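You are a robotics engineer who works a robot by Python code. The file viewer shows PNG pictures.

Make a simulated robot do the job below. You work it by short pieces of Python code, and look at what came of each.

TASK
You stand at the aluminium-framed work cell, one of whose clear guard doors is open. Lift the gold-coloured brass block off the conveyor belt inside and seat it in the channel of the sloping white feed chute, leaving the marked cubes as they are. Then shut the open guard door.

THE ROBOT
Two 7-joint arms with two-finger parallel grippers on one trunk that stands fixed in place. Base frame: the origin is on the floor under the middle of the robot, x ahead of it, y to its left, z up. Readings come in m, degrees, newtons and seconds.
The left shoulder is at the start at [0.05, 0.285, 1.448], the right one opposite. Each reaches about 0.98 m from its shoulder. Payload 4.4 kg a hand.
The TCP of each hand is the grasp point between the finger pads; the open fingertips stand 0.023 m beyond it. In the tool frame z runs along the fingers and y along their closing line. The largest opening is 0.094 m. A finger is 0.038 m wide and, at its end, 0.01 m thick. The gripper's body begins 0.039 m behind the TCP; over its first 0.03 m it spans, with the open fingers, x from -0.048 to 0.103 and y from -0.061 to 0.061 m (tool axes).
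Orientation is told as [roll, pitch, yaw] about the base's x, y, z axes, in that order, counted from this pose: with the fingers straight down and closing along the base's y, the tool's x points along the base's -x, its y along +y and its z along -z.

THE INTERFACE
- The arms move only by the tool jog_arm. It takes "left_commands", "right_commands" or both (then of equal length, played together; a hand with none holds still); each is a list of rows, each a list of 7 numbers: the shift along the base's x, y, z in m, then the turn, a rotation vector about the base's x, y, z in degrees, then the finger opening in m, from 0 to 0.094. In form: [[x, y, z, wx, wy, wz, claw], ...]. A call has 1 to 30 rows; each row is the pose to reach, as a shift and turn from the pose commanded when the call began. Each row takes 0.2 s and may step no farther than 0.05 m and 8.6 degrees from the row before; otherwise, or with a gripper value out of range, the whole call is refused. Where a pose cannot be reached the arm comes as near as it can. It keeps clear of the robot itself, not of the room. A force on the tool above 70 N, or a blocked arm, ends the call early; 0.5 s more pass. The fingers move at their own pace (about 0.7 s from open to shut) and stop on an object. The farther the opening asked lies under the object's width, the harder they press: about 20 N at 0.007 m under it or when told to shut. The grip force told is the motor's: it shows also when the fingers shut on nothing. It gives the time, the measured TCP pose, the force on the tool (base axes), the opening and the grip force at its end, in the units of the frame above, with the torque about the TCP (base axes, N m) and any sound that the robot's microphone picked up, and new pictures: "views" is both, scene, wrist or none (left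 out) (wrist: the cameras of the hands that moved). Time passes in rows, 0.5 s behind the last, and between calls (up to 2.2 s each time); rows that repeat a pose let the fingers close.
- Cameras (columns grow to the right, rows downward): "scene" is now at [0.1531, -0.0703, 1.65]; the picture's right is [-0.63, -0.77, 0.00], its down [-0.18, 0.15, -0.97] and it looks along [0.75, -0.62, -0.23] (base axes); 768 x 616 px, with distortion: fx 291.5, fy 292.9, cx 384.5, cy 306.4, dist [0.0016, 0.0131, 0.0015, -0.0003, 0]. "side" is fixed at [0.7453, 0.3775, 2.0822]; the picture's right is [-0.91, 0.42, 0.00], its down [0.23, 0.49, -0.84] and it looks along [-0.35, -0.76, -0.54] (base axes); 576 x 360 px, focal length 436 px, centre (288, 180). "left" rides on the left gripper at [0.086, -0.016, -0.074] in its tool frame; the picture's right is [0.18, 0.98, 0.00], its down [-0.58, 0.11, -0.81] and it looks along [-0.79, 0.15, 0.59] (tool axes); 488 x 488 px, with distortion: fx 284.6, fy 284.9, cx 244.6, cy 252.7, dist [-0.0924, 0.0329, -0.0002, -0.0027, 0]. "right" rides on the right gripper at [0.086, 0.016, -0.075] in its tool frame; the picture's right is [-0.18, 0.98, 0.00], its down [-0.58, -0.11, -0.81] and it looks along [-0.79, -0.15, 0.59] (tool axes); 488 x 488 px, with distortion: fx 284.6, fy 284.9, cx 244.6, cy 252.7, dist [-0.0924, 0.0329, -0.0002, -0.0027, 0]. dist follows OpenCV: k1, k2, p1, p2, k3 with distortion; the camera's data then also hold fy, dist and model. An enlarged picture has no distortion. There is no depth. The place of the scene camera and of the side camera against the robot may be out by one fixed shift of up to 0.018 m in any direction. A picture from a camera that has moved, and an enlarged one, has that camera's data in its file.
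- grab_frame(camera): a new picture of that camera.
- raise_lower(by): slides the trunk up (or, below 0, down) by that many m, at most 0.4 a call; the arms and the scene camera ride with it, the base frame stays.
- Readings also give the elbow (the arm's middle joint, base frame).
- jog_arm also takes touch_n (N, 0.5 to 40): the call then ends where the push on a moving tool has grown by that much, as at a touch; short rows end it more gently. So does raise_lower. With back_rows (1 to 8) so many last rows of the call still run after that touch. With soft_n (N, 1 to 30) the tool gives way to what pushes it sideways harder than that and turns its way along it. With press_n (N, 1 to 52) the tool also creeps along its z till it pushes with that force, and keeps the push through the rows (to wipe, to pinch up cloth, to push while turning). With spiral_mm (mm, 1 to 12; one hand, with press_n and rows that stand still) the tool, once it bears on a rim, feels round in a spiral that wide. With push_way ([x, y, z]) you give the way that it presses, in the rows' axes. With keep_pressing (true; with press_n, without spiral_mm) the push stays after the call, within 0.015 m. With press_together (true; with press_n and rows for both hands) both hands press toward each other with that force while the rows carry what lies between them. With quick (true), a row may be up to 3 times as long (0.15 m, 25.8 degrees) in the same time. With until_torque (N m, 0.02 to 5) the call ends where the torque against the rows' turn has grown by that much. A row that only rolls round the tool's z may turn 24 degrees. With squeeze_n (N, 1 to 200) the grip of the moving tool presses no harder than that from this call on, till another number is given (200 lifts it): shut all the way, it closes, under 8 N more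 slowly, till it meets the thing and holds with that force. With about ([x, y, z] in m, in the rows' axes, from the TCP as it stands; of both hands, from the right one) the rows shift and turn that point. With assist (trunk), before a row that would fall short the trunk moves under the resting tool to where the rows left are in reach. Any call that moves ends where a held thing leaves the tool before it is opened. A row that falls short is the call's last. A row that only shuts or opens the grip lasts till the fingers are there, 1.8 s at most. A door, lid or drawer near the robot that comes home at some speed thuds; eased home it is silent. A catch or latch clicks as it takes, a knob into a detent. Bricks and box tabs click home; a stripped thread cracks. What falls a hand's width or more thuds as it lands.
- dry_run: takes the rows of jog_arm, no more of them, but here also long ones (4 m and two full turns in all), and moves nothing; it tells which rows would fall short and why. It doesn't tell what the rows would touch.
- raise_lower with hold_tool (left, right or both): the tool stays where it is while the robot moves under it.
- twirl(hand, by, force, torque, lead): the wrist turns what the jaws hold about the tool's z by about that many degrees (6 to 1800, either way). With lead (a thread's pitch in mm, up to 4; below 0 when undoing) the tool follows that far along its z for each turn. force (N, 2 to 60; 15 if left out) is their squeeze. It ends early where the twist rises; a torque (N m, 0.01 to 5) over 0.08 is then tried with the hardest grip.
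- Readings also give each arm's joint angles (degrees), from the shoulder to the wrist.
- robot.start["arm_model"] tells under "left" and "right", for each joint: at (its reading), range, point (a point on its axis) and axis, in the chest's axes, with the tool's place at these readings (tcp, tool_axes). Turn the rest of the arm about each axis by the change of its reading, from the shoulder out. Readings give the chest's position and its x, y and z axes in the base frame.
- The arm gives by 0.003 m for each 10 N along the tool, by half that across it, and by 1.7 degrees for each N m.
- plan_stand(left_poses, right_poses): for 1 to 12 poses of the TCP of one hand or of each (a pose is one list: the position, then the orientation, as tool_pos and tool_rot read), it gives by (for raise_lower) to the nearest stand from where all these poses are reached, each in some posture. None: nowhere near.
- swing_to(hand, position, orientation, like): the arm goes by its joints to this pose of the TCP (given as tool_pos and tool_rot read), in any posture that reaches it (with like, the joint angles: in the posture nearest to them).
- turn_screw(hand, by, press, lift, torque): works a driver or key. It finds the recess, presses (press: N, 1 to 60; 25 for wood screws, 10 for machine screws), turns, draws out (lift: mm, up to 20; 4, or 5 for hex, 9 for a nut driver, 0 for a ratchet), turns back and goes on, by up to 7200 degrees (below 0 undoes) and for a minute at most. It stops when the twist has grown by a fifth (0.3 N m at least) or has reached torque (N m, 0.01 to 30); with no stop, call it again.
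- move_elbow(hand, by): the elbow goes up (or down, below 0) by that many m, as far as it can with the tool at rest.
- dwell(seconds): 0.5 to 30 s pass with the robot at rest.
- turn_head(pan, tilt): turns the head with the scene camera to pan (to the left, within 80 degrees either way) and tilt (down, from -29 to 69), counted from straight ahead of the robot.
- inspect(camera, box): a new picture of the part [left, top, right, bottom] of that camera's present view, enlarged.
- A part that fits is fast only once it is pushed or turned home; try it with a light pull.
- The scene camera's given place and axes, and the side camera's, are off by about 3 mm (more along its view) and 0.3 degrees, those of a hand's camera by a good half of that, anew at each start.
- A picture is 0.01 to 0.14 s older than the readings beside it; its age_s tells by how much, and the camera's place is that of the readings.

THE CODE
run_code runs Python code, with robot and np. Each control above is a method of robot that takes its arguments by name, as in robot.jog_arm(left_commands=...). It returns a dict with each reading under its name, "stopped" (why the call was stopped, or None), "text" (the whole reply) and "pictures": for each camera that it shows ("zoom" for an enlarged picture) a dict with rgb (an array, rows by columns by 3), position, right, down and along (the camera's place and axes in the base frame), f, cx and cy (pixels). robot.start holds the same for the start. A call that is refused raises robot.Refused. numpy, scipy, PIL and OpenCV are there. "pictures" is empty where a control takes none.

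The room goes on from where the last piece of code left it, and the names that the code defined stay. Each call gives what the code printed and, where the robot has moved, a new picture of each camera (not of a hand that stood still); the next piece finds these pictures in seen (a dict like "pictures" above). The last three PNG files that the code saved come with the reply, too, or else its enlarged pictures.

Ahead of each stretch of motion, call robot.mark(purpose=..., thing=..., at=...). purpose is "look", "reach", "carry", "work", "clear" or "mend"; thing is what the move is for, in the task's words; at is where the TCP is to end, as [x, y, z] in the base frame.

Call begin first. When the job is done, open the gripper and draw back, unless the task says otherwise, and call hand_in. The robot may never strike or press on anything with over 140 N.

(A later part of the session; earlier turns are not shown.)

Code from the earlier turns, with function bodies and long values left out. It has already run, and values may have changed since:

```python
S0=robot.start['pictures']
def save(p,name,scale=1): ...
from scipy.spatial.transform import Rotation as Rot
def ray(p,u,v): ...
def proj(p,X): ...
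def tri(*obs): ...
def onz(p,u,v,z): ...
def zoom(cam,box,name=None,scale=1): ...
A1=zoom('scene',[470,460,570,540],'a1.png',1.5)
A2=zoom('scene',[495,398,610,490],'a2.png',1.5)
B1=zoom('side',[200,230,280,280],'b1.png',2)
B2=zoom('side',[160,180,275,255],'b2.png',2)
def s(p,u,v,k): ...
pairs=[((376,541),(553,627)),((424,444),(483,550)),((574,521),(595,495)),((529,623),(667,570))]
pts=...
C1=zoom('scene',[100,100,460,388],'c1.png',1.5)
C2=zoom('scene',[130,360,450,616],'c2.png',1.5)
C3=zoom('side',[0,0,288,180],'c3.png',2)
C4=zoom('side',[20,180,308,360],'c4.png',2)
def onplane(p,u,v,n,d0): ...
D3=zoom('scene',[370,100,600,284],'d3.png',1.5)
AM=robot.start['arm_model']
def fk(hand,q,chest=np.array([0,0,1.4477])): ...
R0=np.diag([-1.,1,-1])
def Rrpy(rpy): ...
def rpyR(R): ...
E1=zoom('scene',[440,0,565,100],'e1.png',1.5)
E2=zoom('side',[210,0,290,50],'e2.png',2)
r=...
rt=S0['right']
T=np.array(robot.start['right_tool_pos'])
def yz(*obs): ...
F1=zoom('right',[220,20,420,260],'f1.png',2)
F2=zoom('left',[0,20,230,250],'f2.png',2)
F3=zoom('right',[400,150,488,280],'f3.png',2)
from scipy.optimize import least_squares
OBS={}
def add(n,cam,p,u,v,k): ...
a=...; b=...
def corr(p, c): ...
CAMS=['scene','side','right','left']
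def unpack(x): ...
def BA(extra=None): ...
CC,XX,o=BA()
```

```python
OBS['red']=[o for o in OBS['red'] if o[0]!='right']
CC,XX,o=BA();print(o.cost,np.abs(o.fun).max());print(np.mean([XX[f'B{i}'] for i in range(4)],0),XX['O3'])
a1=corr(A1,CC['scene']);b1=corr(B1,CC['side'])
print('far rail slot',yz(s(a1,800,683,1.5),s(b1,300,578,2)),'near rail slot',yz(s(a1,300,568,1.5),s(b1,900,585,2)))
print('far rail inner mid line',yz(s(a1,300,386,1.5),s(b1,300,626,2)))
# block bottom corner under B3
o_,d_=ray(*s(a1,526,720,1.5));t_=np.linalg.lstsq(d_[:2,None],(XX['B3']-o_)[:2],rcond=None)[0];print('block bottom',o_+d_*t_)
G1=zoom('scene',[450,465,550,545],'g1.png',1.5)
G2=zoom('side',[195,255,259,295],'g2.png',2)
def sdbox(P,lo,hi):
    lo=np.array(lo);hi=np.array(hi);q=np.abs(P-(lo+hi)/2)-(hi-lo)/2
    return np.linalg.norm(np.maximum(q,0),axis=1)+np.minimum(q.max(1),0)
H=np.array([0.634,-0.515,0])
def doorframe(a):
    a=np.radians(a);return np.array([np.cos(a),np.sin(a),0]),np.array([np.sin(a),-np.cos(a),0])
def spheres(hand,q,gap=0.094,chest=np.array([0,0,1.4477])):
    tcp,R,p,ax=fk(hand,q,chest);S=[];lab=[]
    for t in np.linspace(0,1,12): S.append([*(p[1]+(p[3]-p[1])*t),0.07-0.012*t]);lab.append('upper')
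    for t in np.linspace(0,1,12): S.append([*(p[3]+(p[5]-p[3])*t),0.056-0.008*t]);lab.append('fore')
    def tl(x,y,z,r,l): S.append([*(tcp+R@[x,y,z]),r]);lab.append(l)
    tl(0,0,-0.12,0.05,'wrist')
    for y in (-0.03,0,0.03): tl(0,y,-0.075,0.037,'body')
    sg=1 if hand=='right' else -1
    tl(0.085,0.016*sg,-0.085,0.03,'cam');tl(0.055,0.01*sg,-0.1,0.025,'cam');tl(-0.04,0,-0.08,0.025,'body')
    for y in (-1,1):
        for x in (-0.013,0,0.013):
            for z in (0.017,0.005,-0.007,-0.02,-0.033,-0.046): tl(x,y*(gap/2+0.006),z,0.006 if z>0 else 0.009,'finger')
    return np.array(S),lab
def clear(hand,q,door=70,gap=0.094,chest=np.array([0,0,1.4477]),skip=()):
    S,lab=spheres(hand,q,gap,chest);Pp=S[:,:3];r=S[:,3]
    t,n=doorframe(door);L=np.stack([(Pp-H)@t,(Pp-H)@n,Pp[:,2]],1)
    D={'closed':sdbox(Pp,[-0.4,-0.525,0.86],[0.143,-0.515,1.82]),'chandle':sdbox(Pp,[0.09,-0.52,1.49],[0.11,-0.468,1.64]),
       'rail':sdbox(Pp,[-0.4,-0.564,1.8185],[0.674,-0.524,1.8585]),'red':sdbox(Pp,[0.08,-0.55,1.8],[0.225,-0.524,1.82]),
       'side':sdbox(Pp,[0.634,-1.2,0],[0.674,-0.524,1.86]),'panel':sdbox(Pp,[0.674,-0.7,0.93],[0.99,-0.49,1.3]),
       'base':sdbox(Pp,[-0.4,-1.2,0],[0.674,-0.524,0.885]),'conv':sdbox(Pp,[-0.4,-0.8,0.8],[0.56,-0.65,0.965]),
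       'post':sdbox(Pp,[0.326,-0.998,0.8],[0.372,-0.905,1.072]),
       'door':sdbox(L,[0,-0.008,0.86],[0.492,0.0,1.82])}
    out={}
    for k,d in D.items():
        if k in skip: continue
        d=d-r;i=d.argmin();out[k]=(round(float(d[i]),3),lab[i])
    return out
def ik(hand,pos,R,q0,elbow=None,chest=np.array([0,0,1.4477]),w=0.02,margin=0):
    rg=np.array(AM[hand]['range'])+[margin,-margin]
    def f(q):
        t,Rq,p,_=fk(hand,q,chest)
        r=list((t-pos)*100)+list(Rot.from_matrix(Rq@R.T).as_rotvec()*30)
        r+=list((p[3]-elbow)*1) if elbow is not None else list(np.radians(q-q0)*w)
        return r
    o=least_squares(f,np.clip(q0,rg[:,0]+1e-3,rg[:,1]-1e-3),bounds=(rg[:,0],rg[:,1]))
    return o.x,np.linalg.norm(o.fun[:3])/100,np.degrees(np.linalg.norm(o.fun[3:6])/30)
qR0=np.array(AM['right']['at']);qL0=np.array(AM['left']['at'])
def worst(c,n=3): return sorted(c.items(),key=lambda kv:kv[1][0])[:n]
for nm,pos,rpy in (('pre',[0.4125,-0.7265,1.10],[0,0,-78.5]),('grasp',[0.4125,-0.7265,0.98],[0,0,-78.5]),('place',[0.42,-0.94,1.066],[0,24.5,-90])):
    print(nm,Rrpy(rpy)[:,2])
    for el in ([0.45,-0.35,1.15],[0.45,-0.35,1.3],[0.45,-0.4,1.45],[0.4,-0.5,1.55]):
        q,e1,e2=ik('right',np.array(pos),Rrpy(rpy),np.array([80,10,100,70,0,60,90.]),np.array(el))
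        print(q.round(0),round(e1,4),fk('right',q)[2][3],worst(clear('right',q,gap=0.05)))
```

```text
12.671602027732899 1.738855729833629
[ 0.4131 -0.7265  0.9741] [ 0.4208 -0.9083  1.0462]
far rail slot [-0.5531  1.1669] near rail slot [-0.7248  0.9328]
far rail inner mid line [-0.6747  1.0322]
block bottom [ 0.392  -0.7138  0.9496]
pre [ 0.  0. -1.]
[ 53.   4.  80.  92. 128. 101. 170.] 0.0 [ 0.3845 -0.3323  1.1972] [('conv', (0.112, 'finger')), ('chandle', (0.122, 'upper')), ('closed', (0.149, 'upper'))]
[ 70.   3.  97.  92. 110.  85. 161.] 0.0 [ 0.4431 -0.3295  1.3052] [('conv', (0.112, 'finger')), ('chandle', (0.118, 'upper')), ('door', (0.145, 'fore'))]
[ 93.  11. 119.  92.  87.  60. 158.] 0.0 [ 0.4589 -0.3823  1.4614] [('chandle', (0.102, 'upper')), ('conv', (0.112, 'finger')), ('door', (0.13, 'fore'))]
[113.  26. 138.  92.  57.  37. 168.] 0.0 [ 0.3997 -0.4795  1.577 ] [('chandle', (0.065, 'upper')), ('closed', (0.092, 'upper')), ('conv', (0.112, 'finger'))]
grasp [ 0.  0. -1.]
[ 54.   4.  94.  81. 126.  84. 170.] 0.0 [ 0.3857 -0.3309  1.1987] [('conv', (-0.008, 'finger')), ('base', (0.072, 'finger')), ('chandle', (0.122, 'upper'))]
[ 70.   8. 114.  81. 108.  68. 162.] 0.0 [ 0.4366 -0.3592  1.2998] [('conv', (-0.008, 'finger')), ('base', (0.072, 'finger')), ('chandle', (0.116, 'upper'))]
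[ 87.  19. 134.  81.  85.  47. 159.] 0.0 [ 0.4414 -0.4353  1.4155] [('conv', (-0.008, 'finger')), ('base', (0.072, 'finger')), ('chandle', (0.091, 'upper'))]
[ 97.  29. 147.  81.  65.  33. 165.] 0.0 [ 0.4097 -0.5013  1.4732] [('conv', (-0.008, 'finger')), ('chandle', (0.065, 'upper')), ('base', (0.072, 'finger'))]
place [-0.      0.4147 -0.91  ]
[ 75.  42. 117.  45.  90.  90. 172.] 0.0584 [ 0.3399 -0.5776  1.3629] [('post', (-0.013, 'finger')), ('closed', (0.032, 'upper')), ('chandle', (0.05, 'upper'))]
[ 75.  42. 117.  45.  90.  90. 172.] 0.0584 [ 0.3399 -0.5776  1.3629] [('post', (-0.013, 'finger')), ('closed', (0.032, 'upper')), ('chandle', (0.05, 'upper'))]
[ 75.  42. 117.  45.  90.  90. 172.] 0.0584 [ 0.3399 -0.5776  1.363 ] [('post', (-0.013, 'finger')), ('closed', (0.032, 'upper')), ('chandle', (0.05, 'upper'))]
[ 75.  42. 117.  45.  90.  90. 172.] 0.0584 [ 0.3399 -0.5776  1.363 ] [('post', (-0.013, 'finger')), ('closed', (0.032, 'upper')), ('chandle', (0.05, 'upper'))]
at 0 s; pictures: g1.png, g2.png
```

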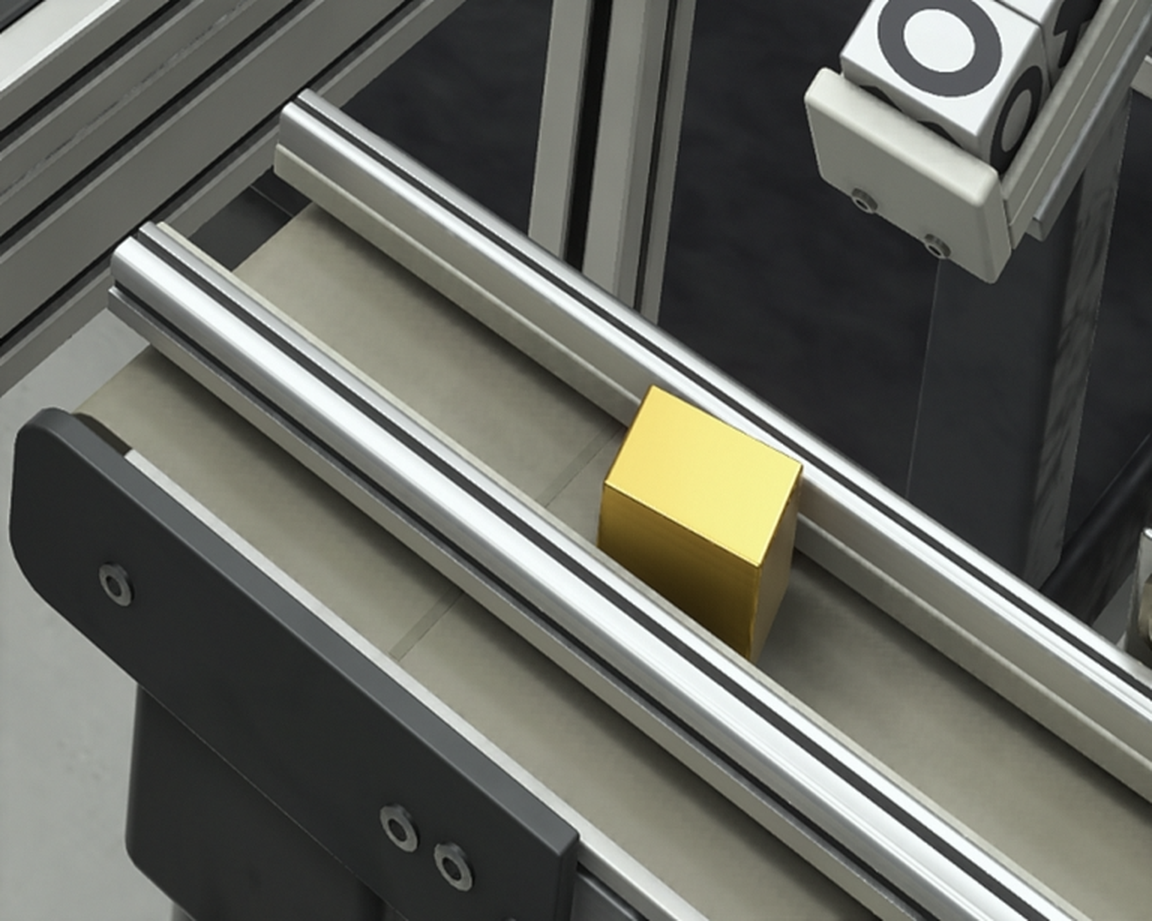

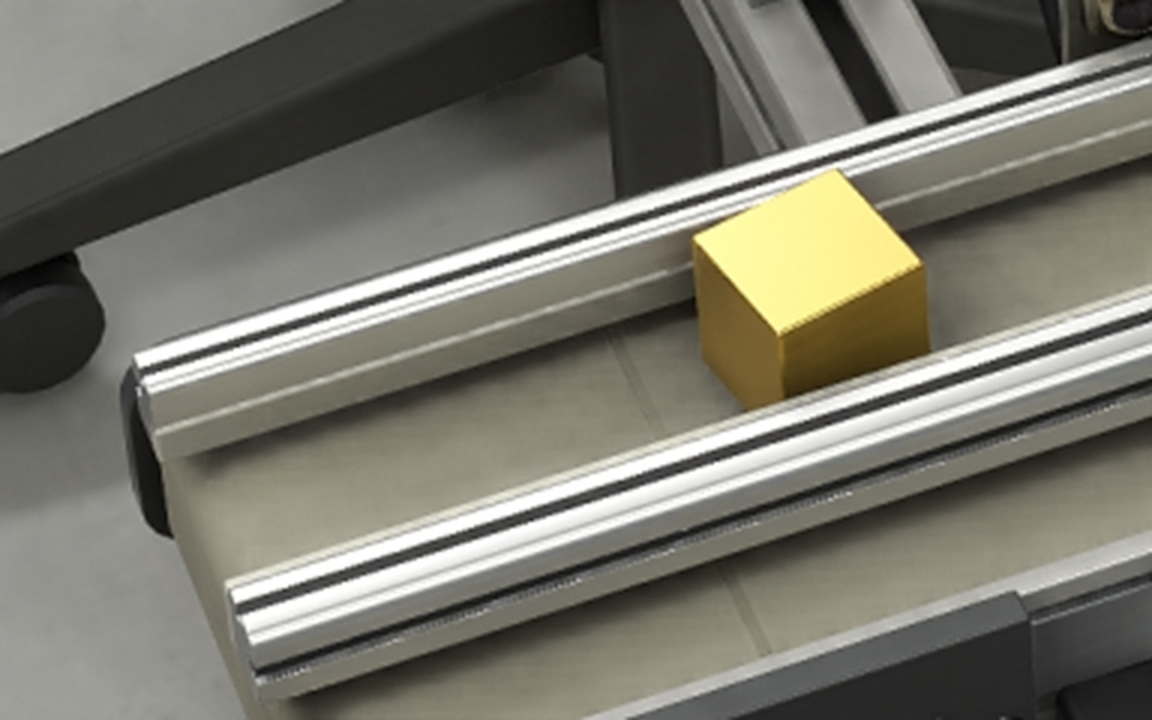

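```python
g1=corr(G1,CC['scene']);g2=corr(G2,CC['side'])
print('far slot end',tri(s(g1,297,101,1.5),s(g2,140,373,2)))
print('near slot end',tri(s(g1,137,234,1.5),s(g2,238,607,2)))
print('near inner top',tri(s(g1,162,223,1.5),s(g2,228,580,2)))
print('far inner mid',tri(s(g1,277,146,1.5),s(g2,157,431,2)),'far inner bottom',tri(s(g1,275,169,1.5),s(g2,163,461,2)))
for nm,pos,rpy in (('grasp',[0.4125,-0.7265,0.98],[0,0,-78.5]),('place',[0.42,-0.94,1.066],[0,-24.5,-90])):
  for seed in ([80,10,100,70,90,60,150.],[80,10,100,70,-90,-60,-20.]):
    print(nm,Rrpy(rpy)[:,2])
    for el in ([0.3,-0.4,1.05],[0.45,-0.35,1.15],[0.45,-0.35,1.3],[0.45,-0.4,1.45],[0.4,-0.5,1.55]):
        q,e1,e2=ik('right',np.array(pos),Rrpy(rpy),np.array(seed),np.array(el))
        print(q.round(0),round(e1,4),fk('right',q)[2][3],worst(clear('right',q,gap=0.05,skip=('conv','base'))))
print(robot.plan_stand(left_poses=[[0.40,-0.494,1.45,0,-90,-90]])['text'])
print(robot.plan_stand(left_poses=[[0.40,-0.42,1.45,0,-90,-90]])['text'])
print(robot.plan_stand(right_poses=[[0.4125,-0.7265,0.98,0,0,-78.5],[0.42,-0.94,1.066,0,-24.5,-90]])['text'])
```

```text
far slot end (array([ 0.5403, -0.7592,  0.9637]), [0.0002, 0.0002])
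near slot end (array([ 0.54  , -0.6904,  0.9649]), [0.0001, 0.0001])
near inner top (array([ 0.5394, -0.7001,  0.9626]), [0.0, 0.0])
far inner mid (array([ 0.54 , -0.751,  0.955]), [0.0, 0.0]) far inner bottom (array([ 0.5398, -0.7505,  0.9478]), [0.0004, 0.0004])
grasp [ 0.  0. -1.]
[ 51.   3.  91.  81. 129.  86. 172.] 0.0 [ 0.3726 -0.33    1.1817] [('chandle', (0.122, 'upper')), ('post', (0.122, 'body')), ('closed', (0.149, 'upper'))]
[ 54.   4.  94.  81. 126.  84. 170.] 0.0 [ 0.3857 -0.3309  1.1987] [('chandle', (0.122, 'upper')), ('post', (0.122, 'body')), ('closed', (0.15, 'upper'))]
[ 70.   8. 114.  81. 108.  68. 162.] 0.0 [ 0.4366 -0.3592  1.2998] [('chandle', (0.116, 'upper')), ('post', (0.122, 'body')), ('closed', (0.143, 'upper'))]
[ 87.  19. 134.  81.  85.  47. 159.] 0.0 [ 0.4414 -0.4353  1.4155] [('chandle', (0.091, 'upper')), ('closed', (0.117, 'upper')), ('post', (0.123, 'body'))]
[ 97.  29. 147.  81.  65.  33. 165.] 0.0 [ 0.4097 -0.5013  1.4732] [('chandle', (0.065, 'upper')), ('closed', (0.085, 'upper')), ('post', (0.122, 'body'))]
grasp [ 0.  0. -1.]
[  29.    8.   66.   81.  -24. -100.   10.] 0.0 [ 0.2603 -0.3595  1.0912] [('closed', (0.114, 'fore')), ('chandle', (0.122, 'upper')), ('post', (0.122, 'body'))]
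[ 54.   4.  94.  81. -54. -84. -10.] 0.0 [ 0.3857 -0.3309  1.1987] [('chandle', (0.122, 'upper')), ('post', (0.122, 'body')), ('closed', (0.15, 'upper'))]
[ 70.   8. 114.  81. -72. -68. -18.] 0.0 [ 0.4366 -0.3591  1.2999] [('chandle', (0.116, 'upper')), ('post', (0.122, 'body')), ('closed', (0.143, 'upper'))]
[ 87.  19. 134.  81. -95. -47. -21.] 0.0 [ 0.4414 -0.4353  1.4155] [('chandle', (0.091, 'upper')), ('closed', (0.117, 'upper')), ('post', (0.123, 'body'))]
[  97.   29.  147.   81. -115.  -33.  -15.] 0.0 [ 0.4099 -0.5011  1.4731] [('chandle', (0.065, 'upper')), ('closed', (0.085, 'upper')), ('post', (0.122, 'body'))]
place [ 0.     -0.4147 -0.91  ]
[ 82.  29. 119.  63.  90.  39. 172.] 0.0093 [ 0.4031 -0.5051  1.3866] [('post', (-0.0, 'finger')), ('chandle', (0.074, 'upper')), ('closed', (0.082, 'upper'))]
[ 82.  29. 119.  63.  90.  39. 172.] 0.0093 [ 0.403  -0.5052  1.3867] [('post', (-0.0, 'finger')), ('chandle', (0.074, 'upper')), ('closed', (0.082, 'upper'))]
[ 82.  29. 120.  63.  90.  39. 172.] 0.0093 [ 0.403  -0.5053  1.3871] [('post', (-0.0, 'finger')), ('chandle', (0.074, 'upper')), ('closed', (0.082, 'upper'))]
[ 82.  29. 120.  63.  90.  39. 172.] 0.0093 [ 0.403  -0.5055  1.3874] [('post', (-0.0, 'finger')), ('chandle', (0.074, 'upper')), ('closed', (0.082, 'upper'))]
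[ 82.  29. 120.  63.  90.  39. 172.] 0.0093 [ 0.4029 -0.5057  1.3878] [('post', (-0.0, 'finger')), ('chandle', (0.073, 'upper')), ('closed', (0.082, 'upper'))]
place [ 0.     -0.4147 -0.91  ]
[ 39.  28.  66.  59. -33. -76.  19.] 0.0 [ 0.2819 -0.4993  1.17  ] [('post', (0.008, 'finger')), ('closed', (0.045, 'upper')), ('chandle', (0.104, 'upper'))]
[ 55.  25.  86.  59. -56. -65.   8.] 0.0 [ 0.355  -0.478   1.2319] [('post', (0.008, 'finger')), ('closed', (0.081, 'upper')), ('chandle', (0.1, 'upper'))]
[ 67.  25. 101.  59. -73. -54.   2.] 0.0 [ 0.3892 -0.4821  1.2962] [('post', (0.008, 'finger')), ('closed', (0.089, 'upper')), ('chandle', (0.091, 'upper'))]
[ 82.  30. 120.  59. -98. -39.   0.] 0.0 [ 0.3984 -0.5125  1.3871] [('post', (0.008, 'finger')), ('chandle', (0.071, 'upper')), ('closed', (0.078, 'upper'))]
[  95.   40.  139.   59. -134.  -26.   12.] 0.0 [ 0.3658 -0.5624  1.4607] [('post', (0.008, 'finger')), ('chandle', (0.04, 'upper')), ('closed', (0.048, 'upper'))]
by: None
by: 0.0
by: -0.2
at 0 s; pictures: scene, side
```

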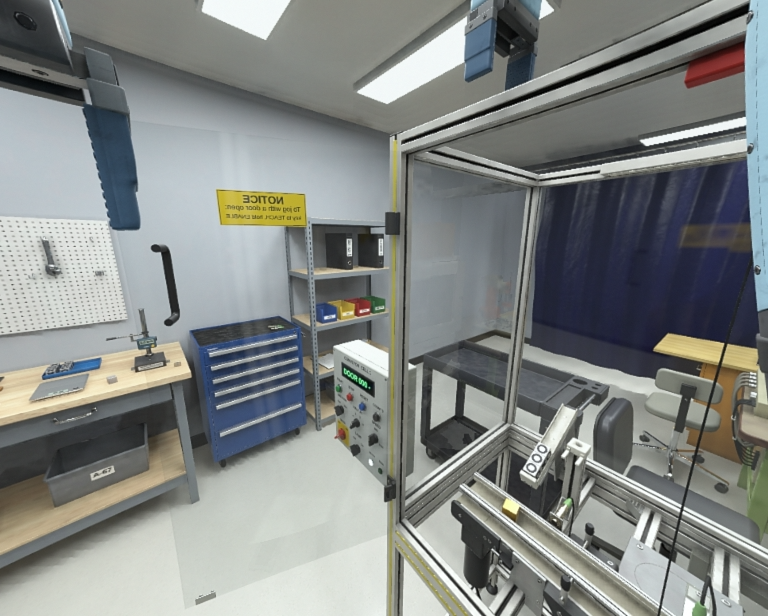

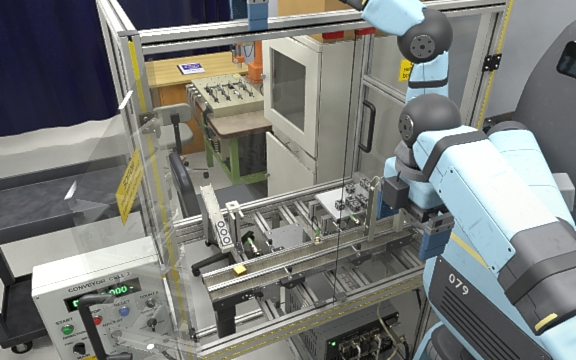

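```python
from scipy.interpolate import CubicSpline, PchipInterpolator, BSpline
from scipy.spatial.transform import RotationSpline
print(robot.plan_stand(right_poses=[[0.4125,-0.7265,0.98,0,0,100],[0.42,-0.94,1.066,0,24.5,90]])['text'])
def bspl(ctrl,k=3):
    ctrl=np.array(ctrl,float);n=len(ctrl);k=min(k,n-1)
    return BSpline(np.r_[np.zeros(k),np.linspace(0,1,n-k+1),np.ones(k)],ctrl,k)
def sample(fun,step=0.045,astep=7.5,ease=0.25,N=600,nmin=2):
    # fun(u)->(pos,R,gap); even rows with eased ends
    U=np.linspace(0,1,N);Ps=[fun(u) for u in U]
    c=[0]
    for a,b in zip(Ps[:-1],Ps[1:]):
        c.append(c[-1]+1e-9+max(np.linalg.norm(b[0]-a[0])/step,np.degrees(Rot.from_matrix(b[1]@a[1].T).magnitude())/astep))
    c=np.array(c)
    for n in range(nmin,200):
        w=np.minimum(1,np.minimum(np.arange(1,n+1),np.arange(n,0,-1))*(1/3))
        if w.sum()>=c[-1]: break
    return [fun(u) for u in np.interp(np.cumsum(w)/w.sum()*c[-1],c,U)]
CMD={'right':(np.array(robot.start['right_tool_pos']),Rrpy(robot.start['right_tool_rot'])),'left':(np.array(robot.start['left_tool_pos']),Rrpy(robot.start['left_tool_rot']))}
def rows(hand,poses,base=None):
    p0,Rb=base or CMD[hand]
    return [[*map(float,p-p0),*map(float,Rot.from_matrix(R@Rb.T).as_rotvec(degrees=True)),float(np.clip(g,0,0.094))] for p,R,g in poses]
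def cart(ctrl):
    # ctrl rows: x,y,z, tilt about x, tilt about y, yaw, gap
    B=bspl(ctrl)
    def fun(u):
        v=B(u);return v[:3],Rot.from_rotvec([v[3],v[4],0],degrees=True).as_matrix()@Rrpy([0,0,v[5]]),v[6]
    return fun
def sim(hand,poses,q,door=70,skip=(),margin=1.5,verbose=True):
    Q=[]
    for i,(p,R,g) in enumerate(poses):
        q,e1,e2=ik(hand,p,R,q,margin=margin);Q.append(q)
        d=door[i] if np.ndim(door) else door
        if verbose: print(i+1,p.round(3),q.round(0),round(e1,4),round(e2,1),fk(hand,q)[2][3].round(2),worst(clear(hand,q,d,g,skip=skip),2))
    return Q
p0=CMD['right'][0]
path1=sample(cart([[*p0,0,0,0,0.094],[0.42,-0.513,1.915,-8,-10,0,0.094],[0.455,-0.44,1.92,-9,-15,3,0.09],[0.48,-0.385,1.82,-5,-10,14,0.085],[0.47,-0.40,1.62,0,-3,38,0.07],[0.44,-0.53,1.38,0,0,70,0.06],[0.413,-0.725,1.19,0,0,97,0.046],[0.413,-0.725,1.07,0,0,100,0.046]]),step=0.044)
print(len(path1));Q1=sim('right',path1,qR0)
print(robot.dry_run(right_commands=rows('right',path1))['text'])
```

```text
by: -0.2
27
1 [ 0.416 -0.513  1.89 ] [168.  -3. 132.  58.  12. 113. 138.] 0.0012 0.3 [ 0.15 -0.28  1.86] [('rail', (0.009, 'finger')), ('chandle', (0.118, 'upper'))]
2 [ 0.42  -0.508  1.901] [168.  -5. 130.  57.  14. 111. 138.] 0.0 0.0 [ 0.15 -0.27  1.86] [('rail', (0.023, 'finger')), ('chandle', (0.118, 'upper'))]
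3 [ 0.435 -0.48   1.911] [168.  -8. 129.  58.  18. 106. 138.] 0.0 0.0 [ 0.15 -0.24  1.85] [('rail', (0.035, 'finger')), ('chandle', (0.121, 'upper'))]
4 [ 0.453 -0.444  1.899] [168. -12. 131.  62.  21. 103. 137.] 0.0 0.0 [ 0.15 -0.21  1.85] [('rail', (0.033, 'finger')), ('chandle', (0.122, 'upper'))]
5 [ 0.465 -0.417  1.869] [168. -16. 132.  68.  23. 100. 134.] 0.0 0.0 [ 0.14 -0.18  1.84] [('rail', (0.048, 'finger')), ('chandle', (0.122, 'upper'))]
6 [ 0.472 -0.402  1.83 ] [168. -19. 134.  75.  25.  97. 130.] 0.0 0.0 [ 0.14 -0.16  1.84] [('rail', (0.064, 'finger')), ('chandle', (0.122, 'upper'))]
7 [ 0.475 -0.395  1.788] [168. -21. 135.  82.  26.  94. 124.] 0.0 0.0 [ 0.14 -0.15  1.83] [('rail', (0.07, 'body')), ('chandle', (0.122, 'upper'))]
8 [ 0.475 -0.394  1.745] [168. -21. 137.  88.  26.  90. 118.] 0.0004 0.0 [ 0.14 -0.14  1.83] [('rail', (0.069, 'body')), ('chandle', (0.122, 'upper'))]
9 [ 0.473 -0.398  1.702] [168. -21. 139.  94.  26.  86. 112.] 0.0001 0.0 [ 0.14 -0.14  1.83] [('rail', (0.073, 'body')), ('chandle', (0.122, 'upper'))]
10 [ 0.471 -0.406  1.66 ] [168. -20. 140.  99.  25.  81. 106.] 0.0 0.0 [ 0.15 -0.15  1.83] [('rail', (0.074, 'fore')), ('chandle', (0.122, 'upper'))]
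11 [ 0.467 -0.417  1.619] [168. -19. 142. 103.  24.  76. 100.] 0.0 0.0 [ 0.15 -0.16  1.84] [('rail', (0.068, 'fore')), ('chandle', (0.122, 'upper'))]
12 [ 0.463 -0.432  1.579] [167. -16. 143. 107.  23.  70.  95.] 0.0 0.0 [ 0.16 -0.18  1.84] [('rail', (0.074, 'fore')), ('door', (0.121, 'body'))]
13 [ 0.459 -0.449  1.54 ] [165. -13. 144. 110.  22.  65.  89.] 0.0 0.0 [ 0.17 -0.2   1.84] [('rail', (0.091, 'fore')), ('door', (0.117, 'body'))]
14 [ 0.455 -0.468  1.503] [164.  -9. 144. 112.  20.  59.  83.] 0.0 0.0 [ 0.18 -0.23  1.84] [('rail', (0.107, 'fore')), ('door', (0.115, 'body'))]
15 [ 0.45  -0.49   1.466] [162.  -5. 145. 114.  18.  54.  77.] 0.0 0.0 [ 0.2  -0.26  1.84] [('rail', (0.112, 'fore')), ('door', (0.115, 'body'))]
16 [ 0.446 -0.514  1.431] [160.   0. 144. 115.  16.  49.  72.] 0.0 0.0 [ 0.21 -0.3   1.84] [('rail', (0.107, 'fore')), ('chandle', (0.113, 'upper'))]
17 [ 0.441 -0.539  1.396] [157.   5. 144. 114.  14.  45.  67.] 0.0 0.0 [ 0.23 -0.33  1.83] [('rail', (0.093, 'fore')), ('chandle', (0.098, 'upper'))]
18 [ 0.437 -0.565  1.363] [155.  10. 144. 114.  11.  41.  62.] 0.0 0.0 [ 0.24 -0.37  1.81] [('rail', (0.076, 'fore')), ('chandle', (0.079, 'upper'))]
19 [ 0.433 -0.592  1.33 ] [153.  15. 143. 112.   8.  37.  57.] 0.0 0.0 [ 0.25 -0.41  1.8 ] [('rail', (0.055, 'fore')), ('red', (0.056, 'fore'))]
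20 [ 0.428 -0.619  1.297] [150.  21. 143. 110.   6.  35.  52.] 0.0 0.0 [ 0.26 -0.44  1.78] [('red', (0.031, 'upper')), ('rail', (0.032, 'upper'))]
21 [ 0.424 -0.646  1.264] [147.  26. 143. 107.   3.  32.  48.] 0.0 0.0 [ 0.26 -0.48  1.75] [('red', (0.018, 'upper')), ('rail', (0.021, 'upper'))]
22 [ 0.421 -0.67   1.229] [144.  31. 144. 104.   1.  30.  44.] 0.0 0.0 [ 0.27 -0.51  1.73] [('chandle', (0.021, 'upper')), ('red', (0.03, 'upper'))]
23 [ 0.418 -0.692  1.192] [141.  36. 145. 100.  -1.  29.  40.] 0.0 0.0 [ 0.28 -0.54  1.7 ] [('chandle', (0.013, 'upper')), ('closed', (0.022, 'upper'))]
24 [ 0.415 -0.709  1.154] [133.  36. 145.  97.  10.  27.  27.] 0.0 0.0 [ 0.3  -0.54  1.66] [('chandle', (0.022, 'upper')), ('closed', (0.033, 'upper'))]
25 [ 0.414 -0.721  1.112] [124.  35. 145.  93.  27.  27.  11.] 0.0 0.0 [ 0.34 -0.54  1.62] [('chandle', (0.035, 'upper')), ('closed', (0.05, 'upper'))]
26 [ 0.413 -0.725  1.084] [117.  34. 145.  91.  38.  28.   2.] 0.0 0.0 [ 0.36 -0.53  1.59] [('chandle', (0.043, 'upper')), ('closed', (0.061, 'upper'))]
27 [ 0.413 -0.725  1.07 ] [114.  33. 145.  90.  43.  29.  -2.] 0.0 0.0 [ 0.37 -0.52  1.58] [('chandle', (0.047, 'upper')), ('closed', (0.067, 'upper'))]
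every row is in reach
at 0 s; pictures: scene, side
```

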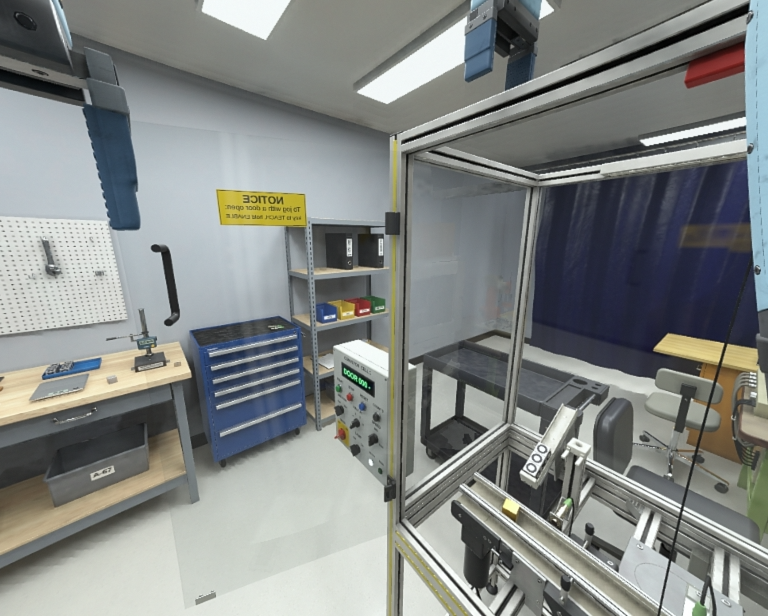

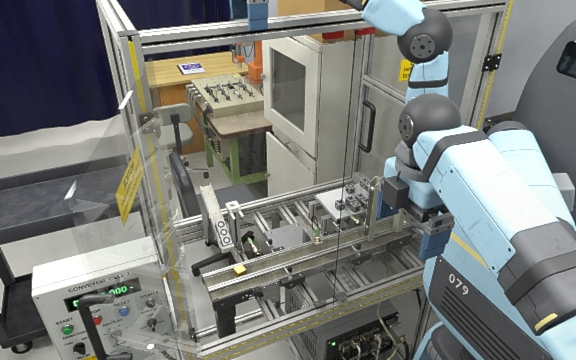

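```python
pre=np.array([0.413,-0.725,1.075])
qpre,_,_=ik('right',pre,Rrpy([0,0,100]),np.array([70,4,100,90,110,82,-19.]),np.array([0.43,-0.34,1.27]));print(qpre.round(1))
def swingcheck(hand,qa,qb,door=70,gap=0.06,skip=(),verbose=False):
    best=(9,);ta=fk(hand,qa)[0];tb=fk(hand,qb)[0];dev=0
    for t in np.linspace(0,1,41):
        q=qa+(qb-qa)*t;w=worst(clear(hand,q,door,gap,skip=skip),2);p=fk(hand,q)[0]
        u=np.clip((p-ta)@(tb-ta)/((tb-ta)@(tb-ta)),0,1);dev=max(dev,np.linalg.norm(p-ta-u*(tb-ta)))
        if w[0][1][0]<best[0]: best=(w[0][1][0],w[0][0],w[0][1][1],round(t,2))
        if verbose and round(t*40)%4==0: print(round(t,2),p,fk(hand,q)[2][3],w)
    return best,round(dev,3)
for i in range(3,15): print(i+1,swingcheck('right',Q1[i],qpre))
extra=[(np.array([0.413,-0.725,0.982]),Rrpy([0,0,100]),0.03),(np.array([0.413,-0.725,1.06]),Rrpy([0,0,100]),0.03),(np.array([0.42,-0.92,1.11]),Rrpy([0,24.5,90]),0.03),(np.array([0.42,-0.94,1.066]),Rrpy([0,24.5,90]),0.03)]
print(Rrpy([0,24.5,90])[:,2])
print(robot.dry_run(right_commands=rows('right',path1[:25]+extra))['text'])
print(robot.plan_stand(right_poses=[[0.4125,-0.7265,0.98,0,0,100]])['text'],robot.plan_stand(right_poses=[[0.42,-0.94,1.066,0,24.5,90]])['text'])
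```

```text
[ 65.4   2.9  95.5  90.  114.6  86.2 -15. ]
4 ((-0.056, 'side', 'body', np.float64(0.43)), np.float64(0.204))
5 ((-0.052, 'side', 'body', np.float64(0.43)), np.float64(0.195))
6 ((-0.043, 'side', 'body', np.float64(0.43)), np.float64(0.182))
7 ((-0.03, 'side', 'body', np.float64(0.43)), np.float64(0.168))
8 ((-0.017, 'side', 'body', np.float64(0.43)), np.float64(0.154))
9 ((-0.003, 'door', 'body', np.float64(0.35)), np.float64(0.139))
10 ((0.013, 'door', 'body', np.float64(0.32)), np.float64(0.124))
11 ((0.029, 'door', 'body', np.float64(0.32)), np.float64(0.107))
12 ((0.047, 'door', 'body', np.float64(0.3)), np.float64(0.09))
13 ((0.066, 'door', 'body', np.float64(0.28)), np.float64(0.072))
14 ((0.084, 'side', 'body', np.float64(0.35)), np.float64(0.053))
15 ((0.087, 'conv', 'finger', np.float64(1.0)), np.float64(0.033))
[-0.     -0.4147 -0.91  ]
every row is in reach
by: 0.0 by: -0.2
at 0 s; pictures: scene, side
```

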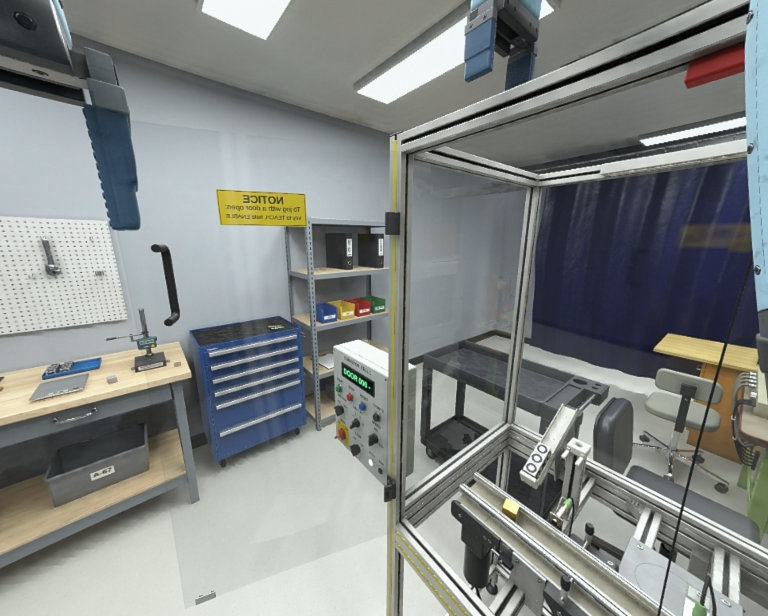

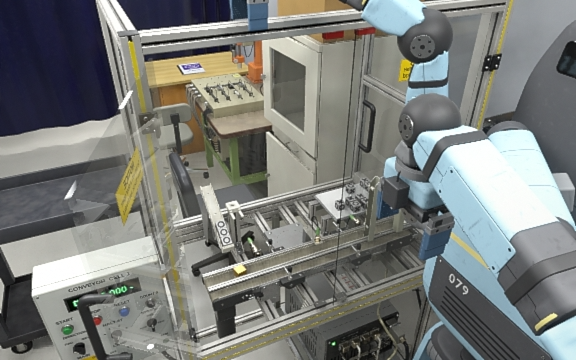

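```python
path1=sample(cart([[*p0,0,0,0,0.094],[0.42,-0.513,1.915,-8,-10,0,0.094],[0.455,-0.44,1.92,-9,-15,3,0.094],[0.48,-0.385,1.82,-5,-10,14,0.085],[0.465,-0.405,1.63,0,-3,40,0.06],[0.445,-0.475,1.49,0,0,60,0.044]]),step=0.044)
Q1=sim('right',path1,qR0);print(swingcheck('right',Q1[-1],qpre))
def show(r,hand=None):
    print('stopped:',r['stopped'])
    for l in r['text'].split('\n'):
        if hand is None or not l.startswith('left' if hand=='right' else 'right'): print('  ',l)
rw=rows('right',path1);d=robot.dry_run(right_commands=rw)['text'];print(d)
if d.startswith('every'):
    robot.mark(purpose='reach',thing='brass block',at=[0.413,-0.725,0.983])
    r=robot.jog_arm(right_commands=rw);show(r,'right');CMD['right']=path1[-1][:2]
    qR=np.array(r['right_joint angles']);print(fk('right',qR,np.array(r['chest position']))[0],swingcheck('right',qR,qpre,verbose=True))
```

```text
1 [ 0.416 -0.513  1.891] [168.  -3. 132.  58.  12. 113. 138.] 0.0012 0.3 [ 0.15 -0.28  1.86] [('rail', (0.009, 'finger')), ('chandle', (0.118, 'upper'))]
2 [ 0.42  -0.508  1.902] [168.  -5. 130.  57.  14. 111. 138.] 0.0 0.0 [ 0.15 -0.27  1.86] [('rail', (0.023, 'finger')), ('chandle', (0.118, 'upper'))]
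3 [ 0.436 -0.479  1.911] [168.  -9. 129.  59.  18. 106. 138.] 0.0 0.0 [ 0.15 -0.24  1.85] [('rail', (0.035, 'finger')), ('chandle', (0.121, 'upper'))]
4 [ 0.454 -0.442  1.898] [168. -13. 131.  63.  21. 103. 137.] 0.0 0.0 [ 0.15 -0.21  1.85] [('rail', (0.033, 'finger')), ('chandle', (0.122, 'upper'))]
5 [ 0.466 -0.416  1.865] [168. -16. 132.  69.  23. 100. 134.] 0.0 0.0 [ 0.14 -0.18  1.84] [('rail', (0.048, 'finger')), ('chandle', (0.122, 'upper'))]
6 [ 0.471 -0.403  1.824] [168. -19. 133.  76.  25.  97. 128.] 0.0 0.0 [ 0.14 -0.16  1.84] [('rail', (0.063, 'finger')), ('chandle', (0.122, 'upper'))]
7 [ 0.472 -0.399  1.781] [168. -21. 135.  83.  26.  93. 121.] 0.0 0.0 [ 0.14 -0.15  1.83] [('rail', (0.066, 'body')), ('chandle', (0.122, 'upper'))]
8 [ 0.471 -0.399  1.737] [168. -21. 136.  89.  26.  89. 115.] 0.0003 0.0 [ 0.14 -0.14  1.83] [('rail', (0.064, 'body')), ('chandle', (0.122, 'upper'))]
9 [ 0.468 -0.404  1.694] [168. -21. 138.  95.  26.  85. 108.] 0.0 0.0 [ 0.14 -0.15  1.83] [('rail', (0.071, 'body')), ('chandle', (0.122, 'upper'))]
10 [ 0.465 -0.413  1.651] [168. -20. 140. 100.  25.  80. 102.] 0.0 0.0 [ 0.15 -0.15  1.84] [('rail', (0.066, 'fore')), ('chandle', (0.122, 'upper'))]
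11 [ 0.46  -0.425  1.61 ] [168. -18. 142. 104.  24.  75.  95.] 0.0 0.0 [ 0.15 -0.17  1.84] [('rail', (0.063, 'fore')), ('chandle', (0.122, 'upper'))]
12 [ 0.456 -0.44   1.569] [167. -15. 143. 108.  22.  70.  89.] 0.0 0.0 [ 0.16 -0.19  1.84] [('rail', (0.074, 'fore')), ('chandle', (0.122, 'upper'))]
13 [ 0.45  -0.456  1.529] [165. -12. 144. 111.  20.  64.  83.] 0.0 0.0 [ 0.17 -0.21  1.84] [('rail', (0.096, 'fore')), ('door', (0.121, 'body'))]
14 [ 0.447 -0.469  1.503] [164.  -9. 144. 113.  19.  60.  79.] 0.0 0.0 [ 0.18 -0.23  1.84] [('rail', (0.107, 'fore')), ('door', (0.12, 'body'))]
15 [ 0.445 -0.475  1.49 ] [164.  -8. 144. 113.  18.  59.  77.] 0.0 0.0 [ 0.18 -0.24  1.84] [('rail', (0.11, 'fore')), ('chandle', (0.12, 'upper'))]
((0.087, 'conv', 'finger', np.float64(1.0)), np.float64(0.047))
every row is in reach
stopped: None
   clock: 3.6
   right_tool_pos: [0.4454, -0.4746, 1.4912]
   right_tool_rot: [-0.1, 0.0, 59.9]
   right_contact_force: [0.5, 0.2, 0.7]
   right_wrist_torque: [-0.03, -0.02, 0.03]
   right_finger_gap: 0.0441
   right_grasp_force: 0.0
   right_joint angles: [157.0, -15.4, 136.0, 113.2, 30.1, 63.0, 66.3]
   right_elbow: [0.2223, -0.1876, 1.8193]
   right joints allow a turn about the tool's z of: [20.0, -250.0]
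   trunk travel left (down, up): [-0.527, 0.036]
   chest position: [-0.0, 0.0002, 1.4474]
   chest axes: [[1.0, 0.0, 0.0], [0.0, 1.0, -0.0002], [0.0, 0.0002, 1.0]]
   head pan, tilt: [-39.3, 13.4]
0.0 [ 0.4464 -0.4755  1.4909] [ 0.2229 -0.1869  1.8183] [('rail', (0.119, 'fore')), ('door', (0.119, 'body'))]
0.1 [ 0.4638 -0.4925  1.4465] [ 0.2805 -0.201   1.7892] [('door', (0.098, 'body')), ('side', (0.106, 'body'))]
0.2 [ 0.4768 -0.5126  1.4008] [ 0.3329 -0.2151  1.7509] [('door', (0.087, 'body')), ('side', (0.092, 'body'))]
0.3 [ 0.4847 -0.5357  1.3545] [ 0.3785 -0.2292  1.7042] [('side', (0.084, 'body')), ('door', (0.086, 'body'))]
0.4 [ 0.4875 -0.5614  1.3085] [ 0.416  -0.2433  1.6505] [('side', (0.081, 'body')), ('door', (0.097, 'body'))]
0.5 [ 0.485  -0.5891  1.2636] [ 0.4443 -0.2574  1.5912] [('side', (0.084, 'body')), ('door', (0.102, 'fore'))]
0.6 [ 0.4777 -0.618   1.2207] [ 0.4625 -0.2714  1.528 ] [('side', (0.091, 'body')), ('door', (0.104, 'fore'))]
0.7 [ 0.4661 -0.647   1.1803] [ 0.4703 -0.2853  1.4627] [('side', (0.102, 'body')), ('door', (0.109, 'fore'))]
0.8 [ 0.4509 -0.6753  1.1427] [ 0.4672 -0.2992  1.3969] [('side', (0.117, 'body')), ('door', (0.117, 'fore'))]
0.9 [ 0.4331 -0.7016  1.1078] [ 0.4535 -0.3129  1.3327] [('chandle', (0.119, 'upper')), ('conv', (0.119, 'finger'))]
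1.0 [ 0.413 -0.725  1.075] [ 0.4296 -0.3265  1.2716] [('conv', (0.087, 'finger')), ('post', (0.104, 'cam'))]
[ 0.4464 -0.4753  1.4906] ((0.081, 'side', 'body', np.float64(0.38)), np.float64(0.06))
at 4 s; pictures: scene, right, side
```

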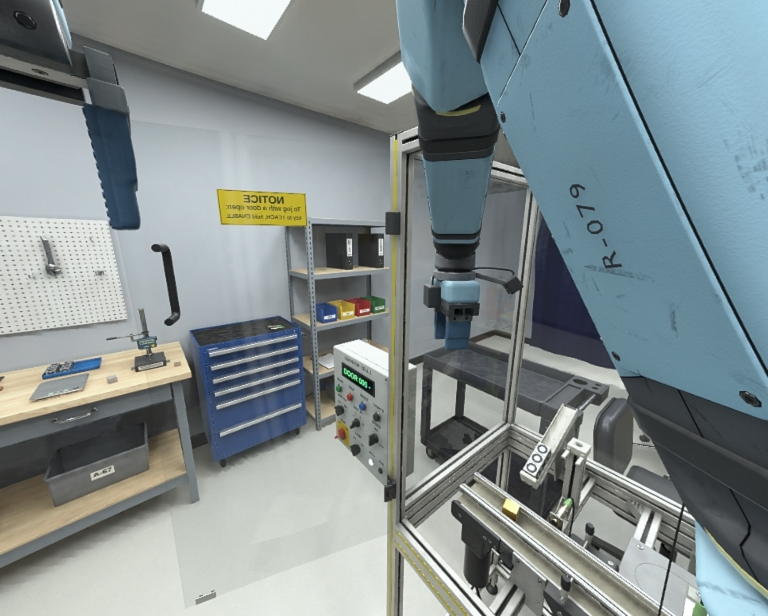

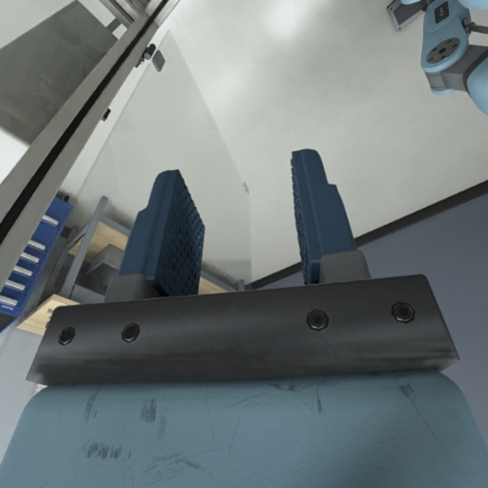

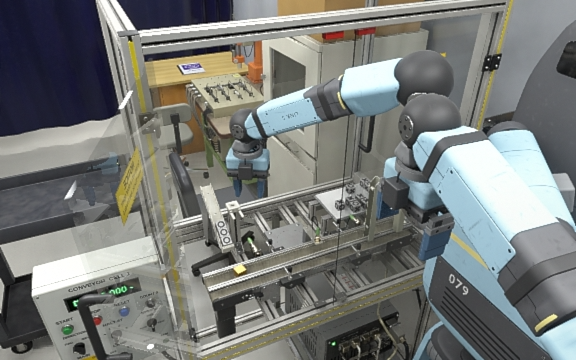

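```python
V_scene=zoom('scene',[405,255,530,355],'v1.png',1.5)
V_side=zoom('side',[200,140,300,202],'v2.png',2)
V_right=zoom('right',[110,20,290,200],'v3.png',2)
V_rfull=seen['right']
r=robot.swing_to(hand='right',position=list(pre),orientation=[0,0,100],like=[float(v) for v in qpre]);show(r,'right')
CMD['right']=(pre.copy(),Rrpy([0,0,100]))
W0=robot.grab_frame(camera='right')['pictures']['right'];save(W0,'w0.png',2)
print(proj(corr(W0,CC['right']),np.array([XX[f'B{i}'] for i in range(4)])))
```

```text
stopped: None
   clock: 8.0
   right_tool_pos: [0.4132, -0.7252, 1.0766]
   right_tool_rot: [0.0, -0.1, 100.0]
   right_contact_force: [-0.5, 0.2, -0.6]
   right_wrist_torque: [0.03, 0.03, -0.04]
   right_finger_gap: 0.0441
   right_grasp_force: 0.1
   right_joint angles: [66.0, 3.1, 96.0, 90.0, 114.1, 85.8, -15.3]
   right_elbow: [0.4292, -0.3267, 1.2726]
   trunk travel left (down, up): [-0.527, 0.036]
   chest position: [-0.0001, -0.0001, 1.4472]
   chest axes: [[1.0, 0.0, 0.0], [0.0, 1.0, 0.0001], [0.0, -0.0001, 1.0]]
   head pan, tilt: [-39.3, 13.4]
[[223.3843 138.5564]
 [207.9883  86.5592]
 [263.2829  72.208 ]
 [271.9589 129.1822]]
at 8 s; pictures: scene, right, side, v2.png, v3.png, w0.png
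```

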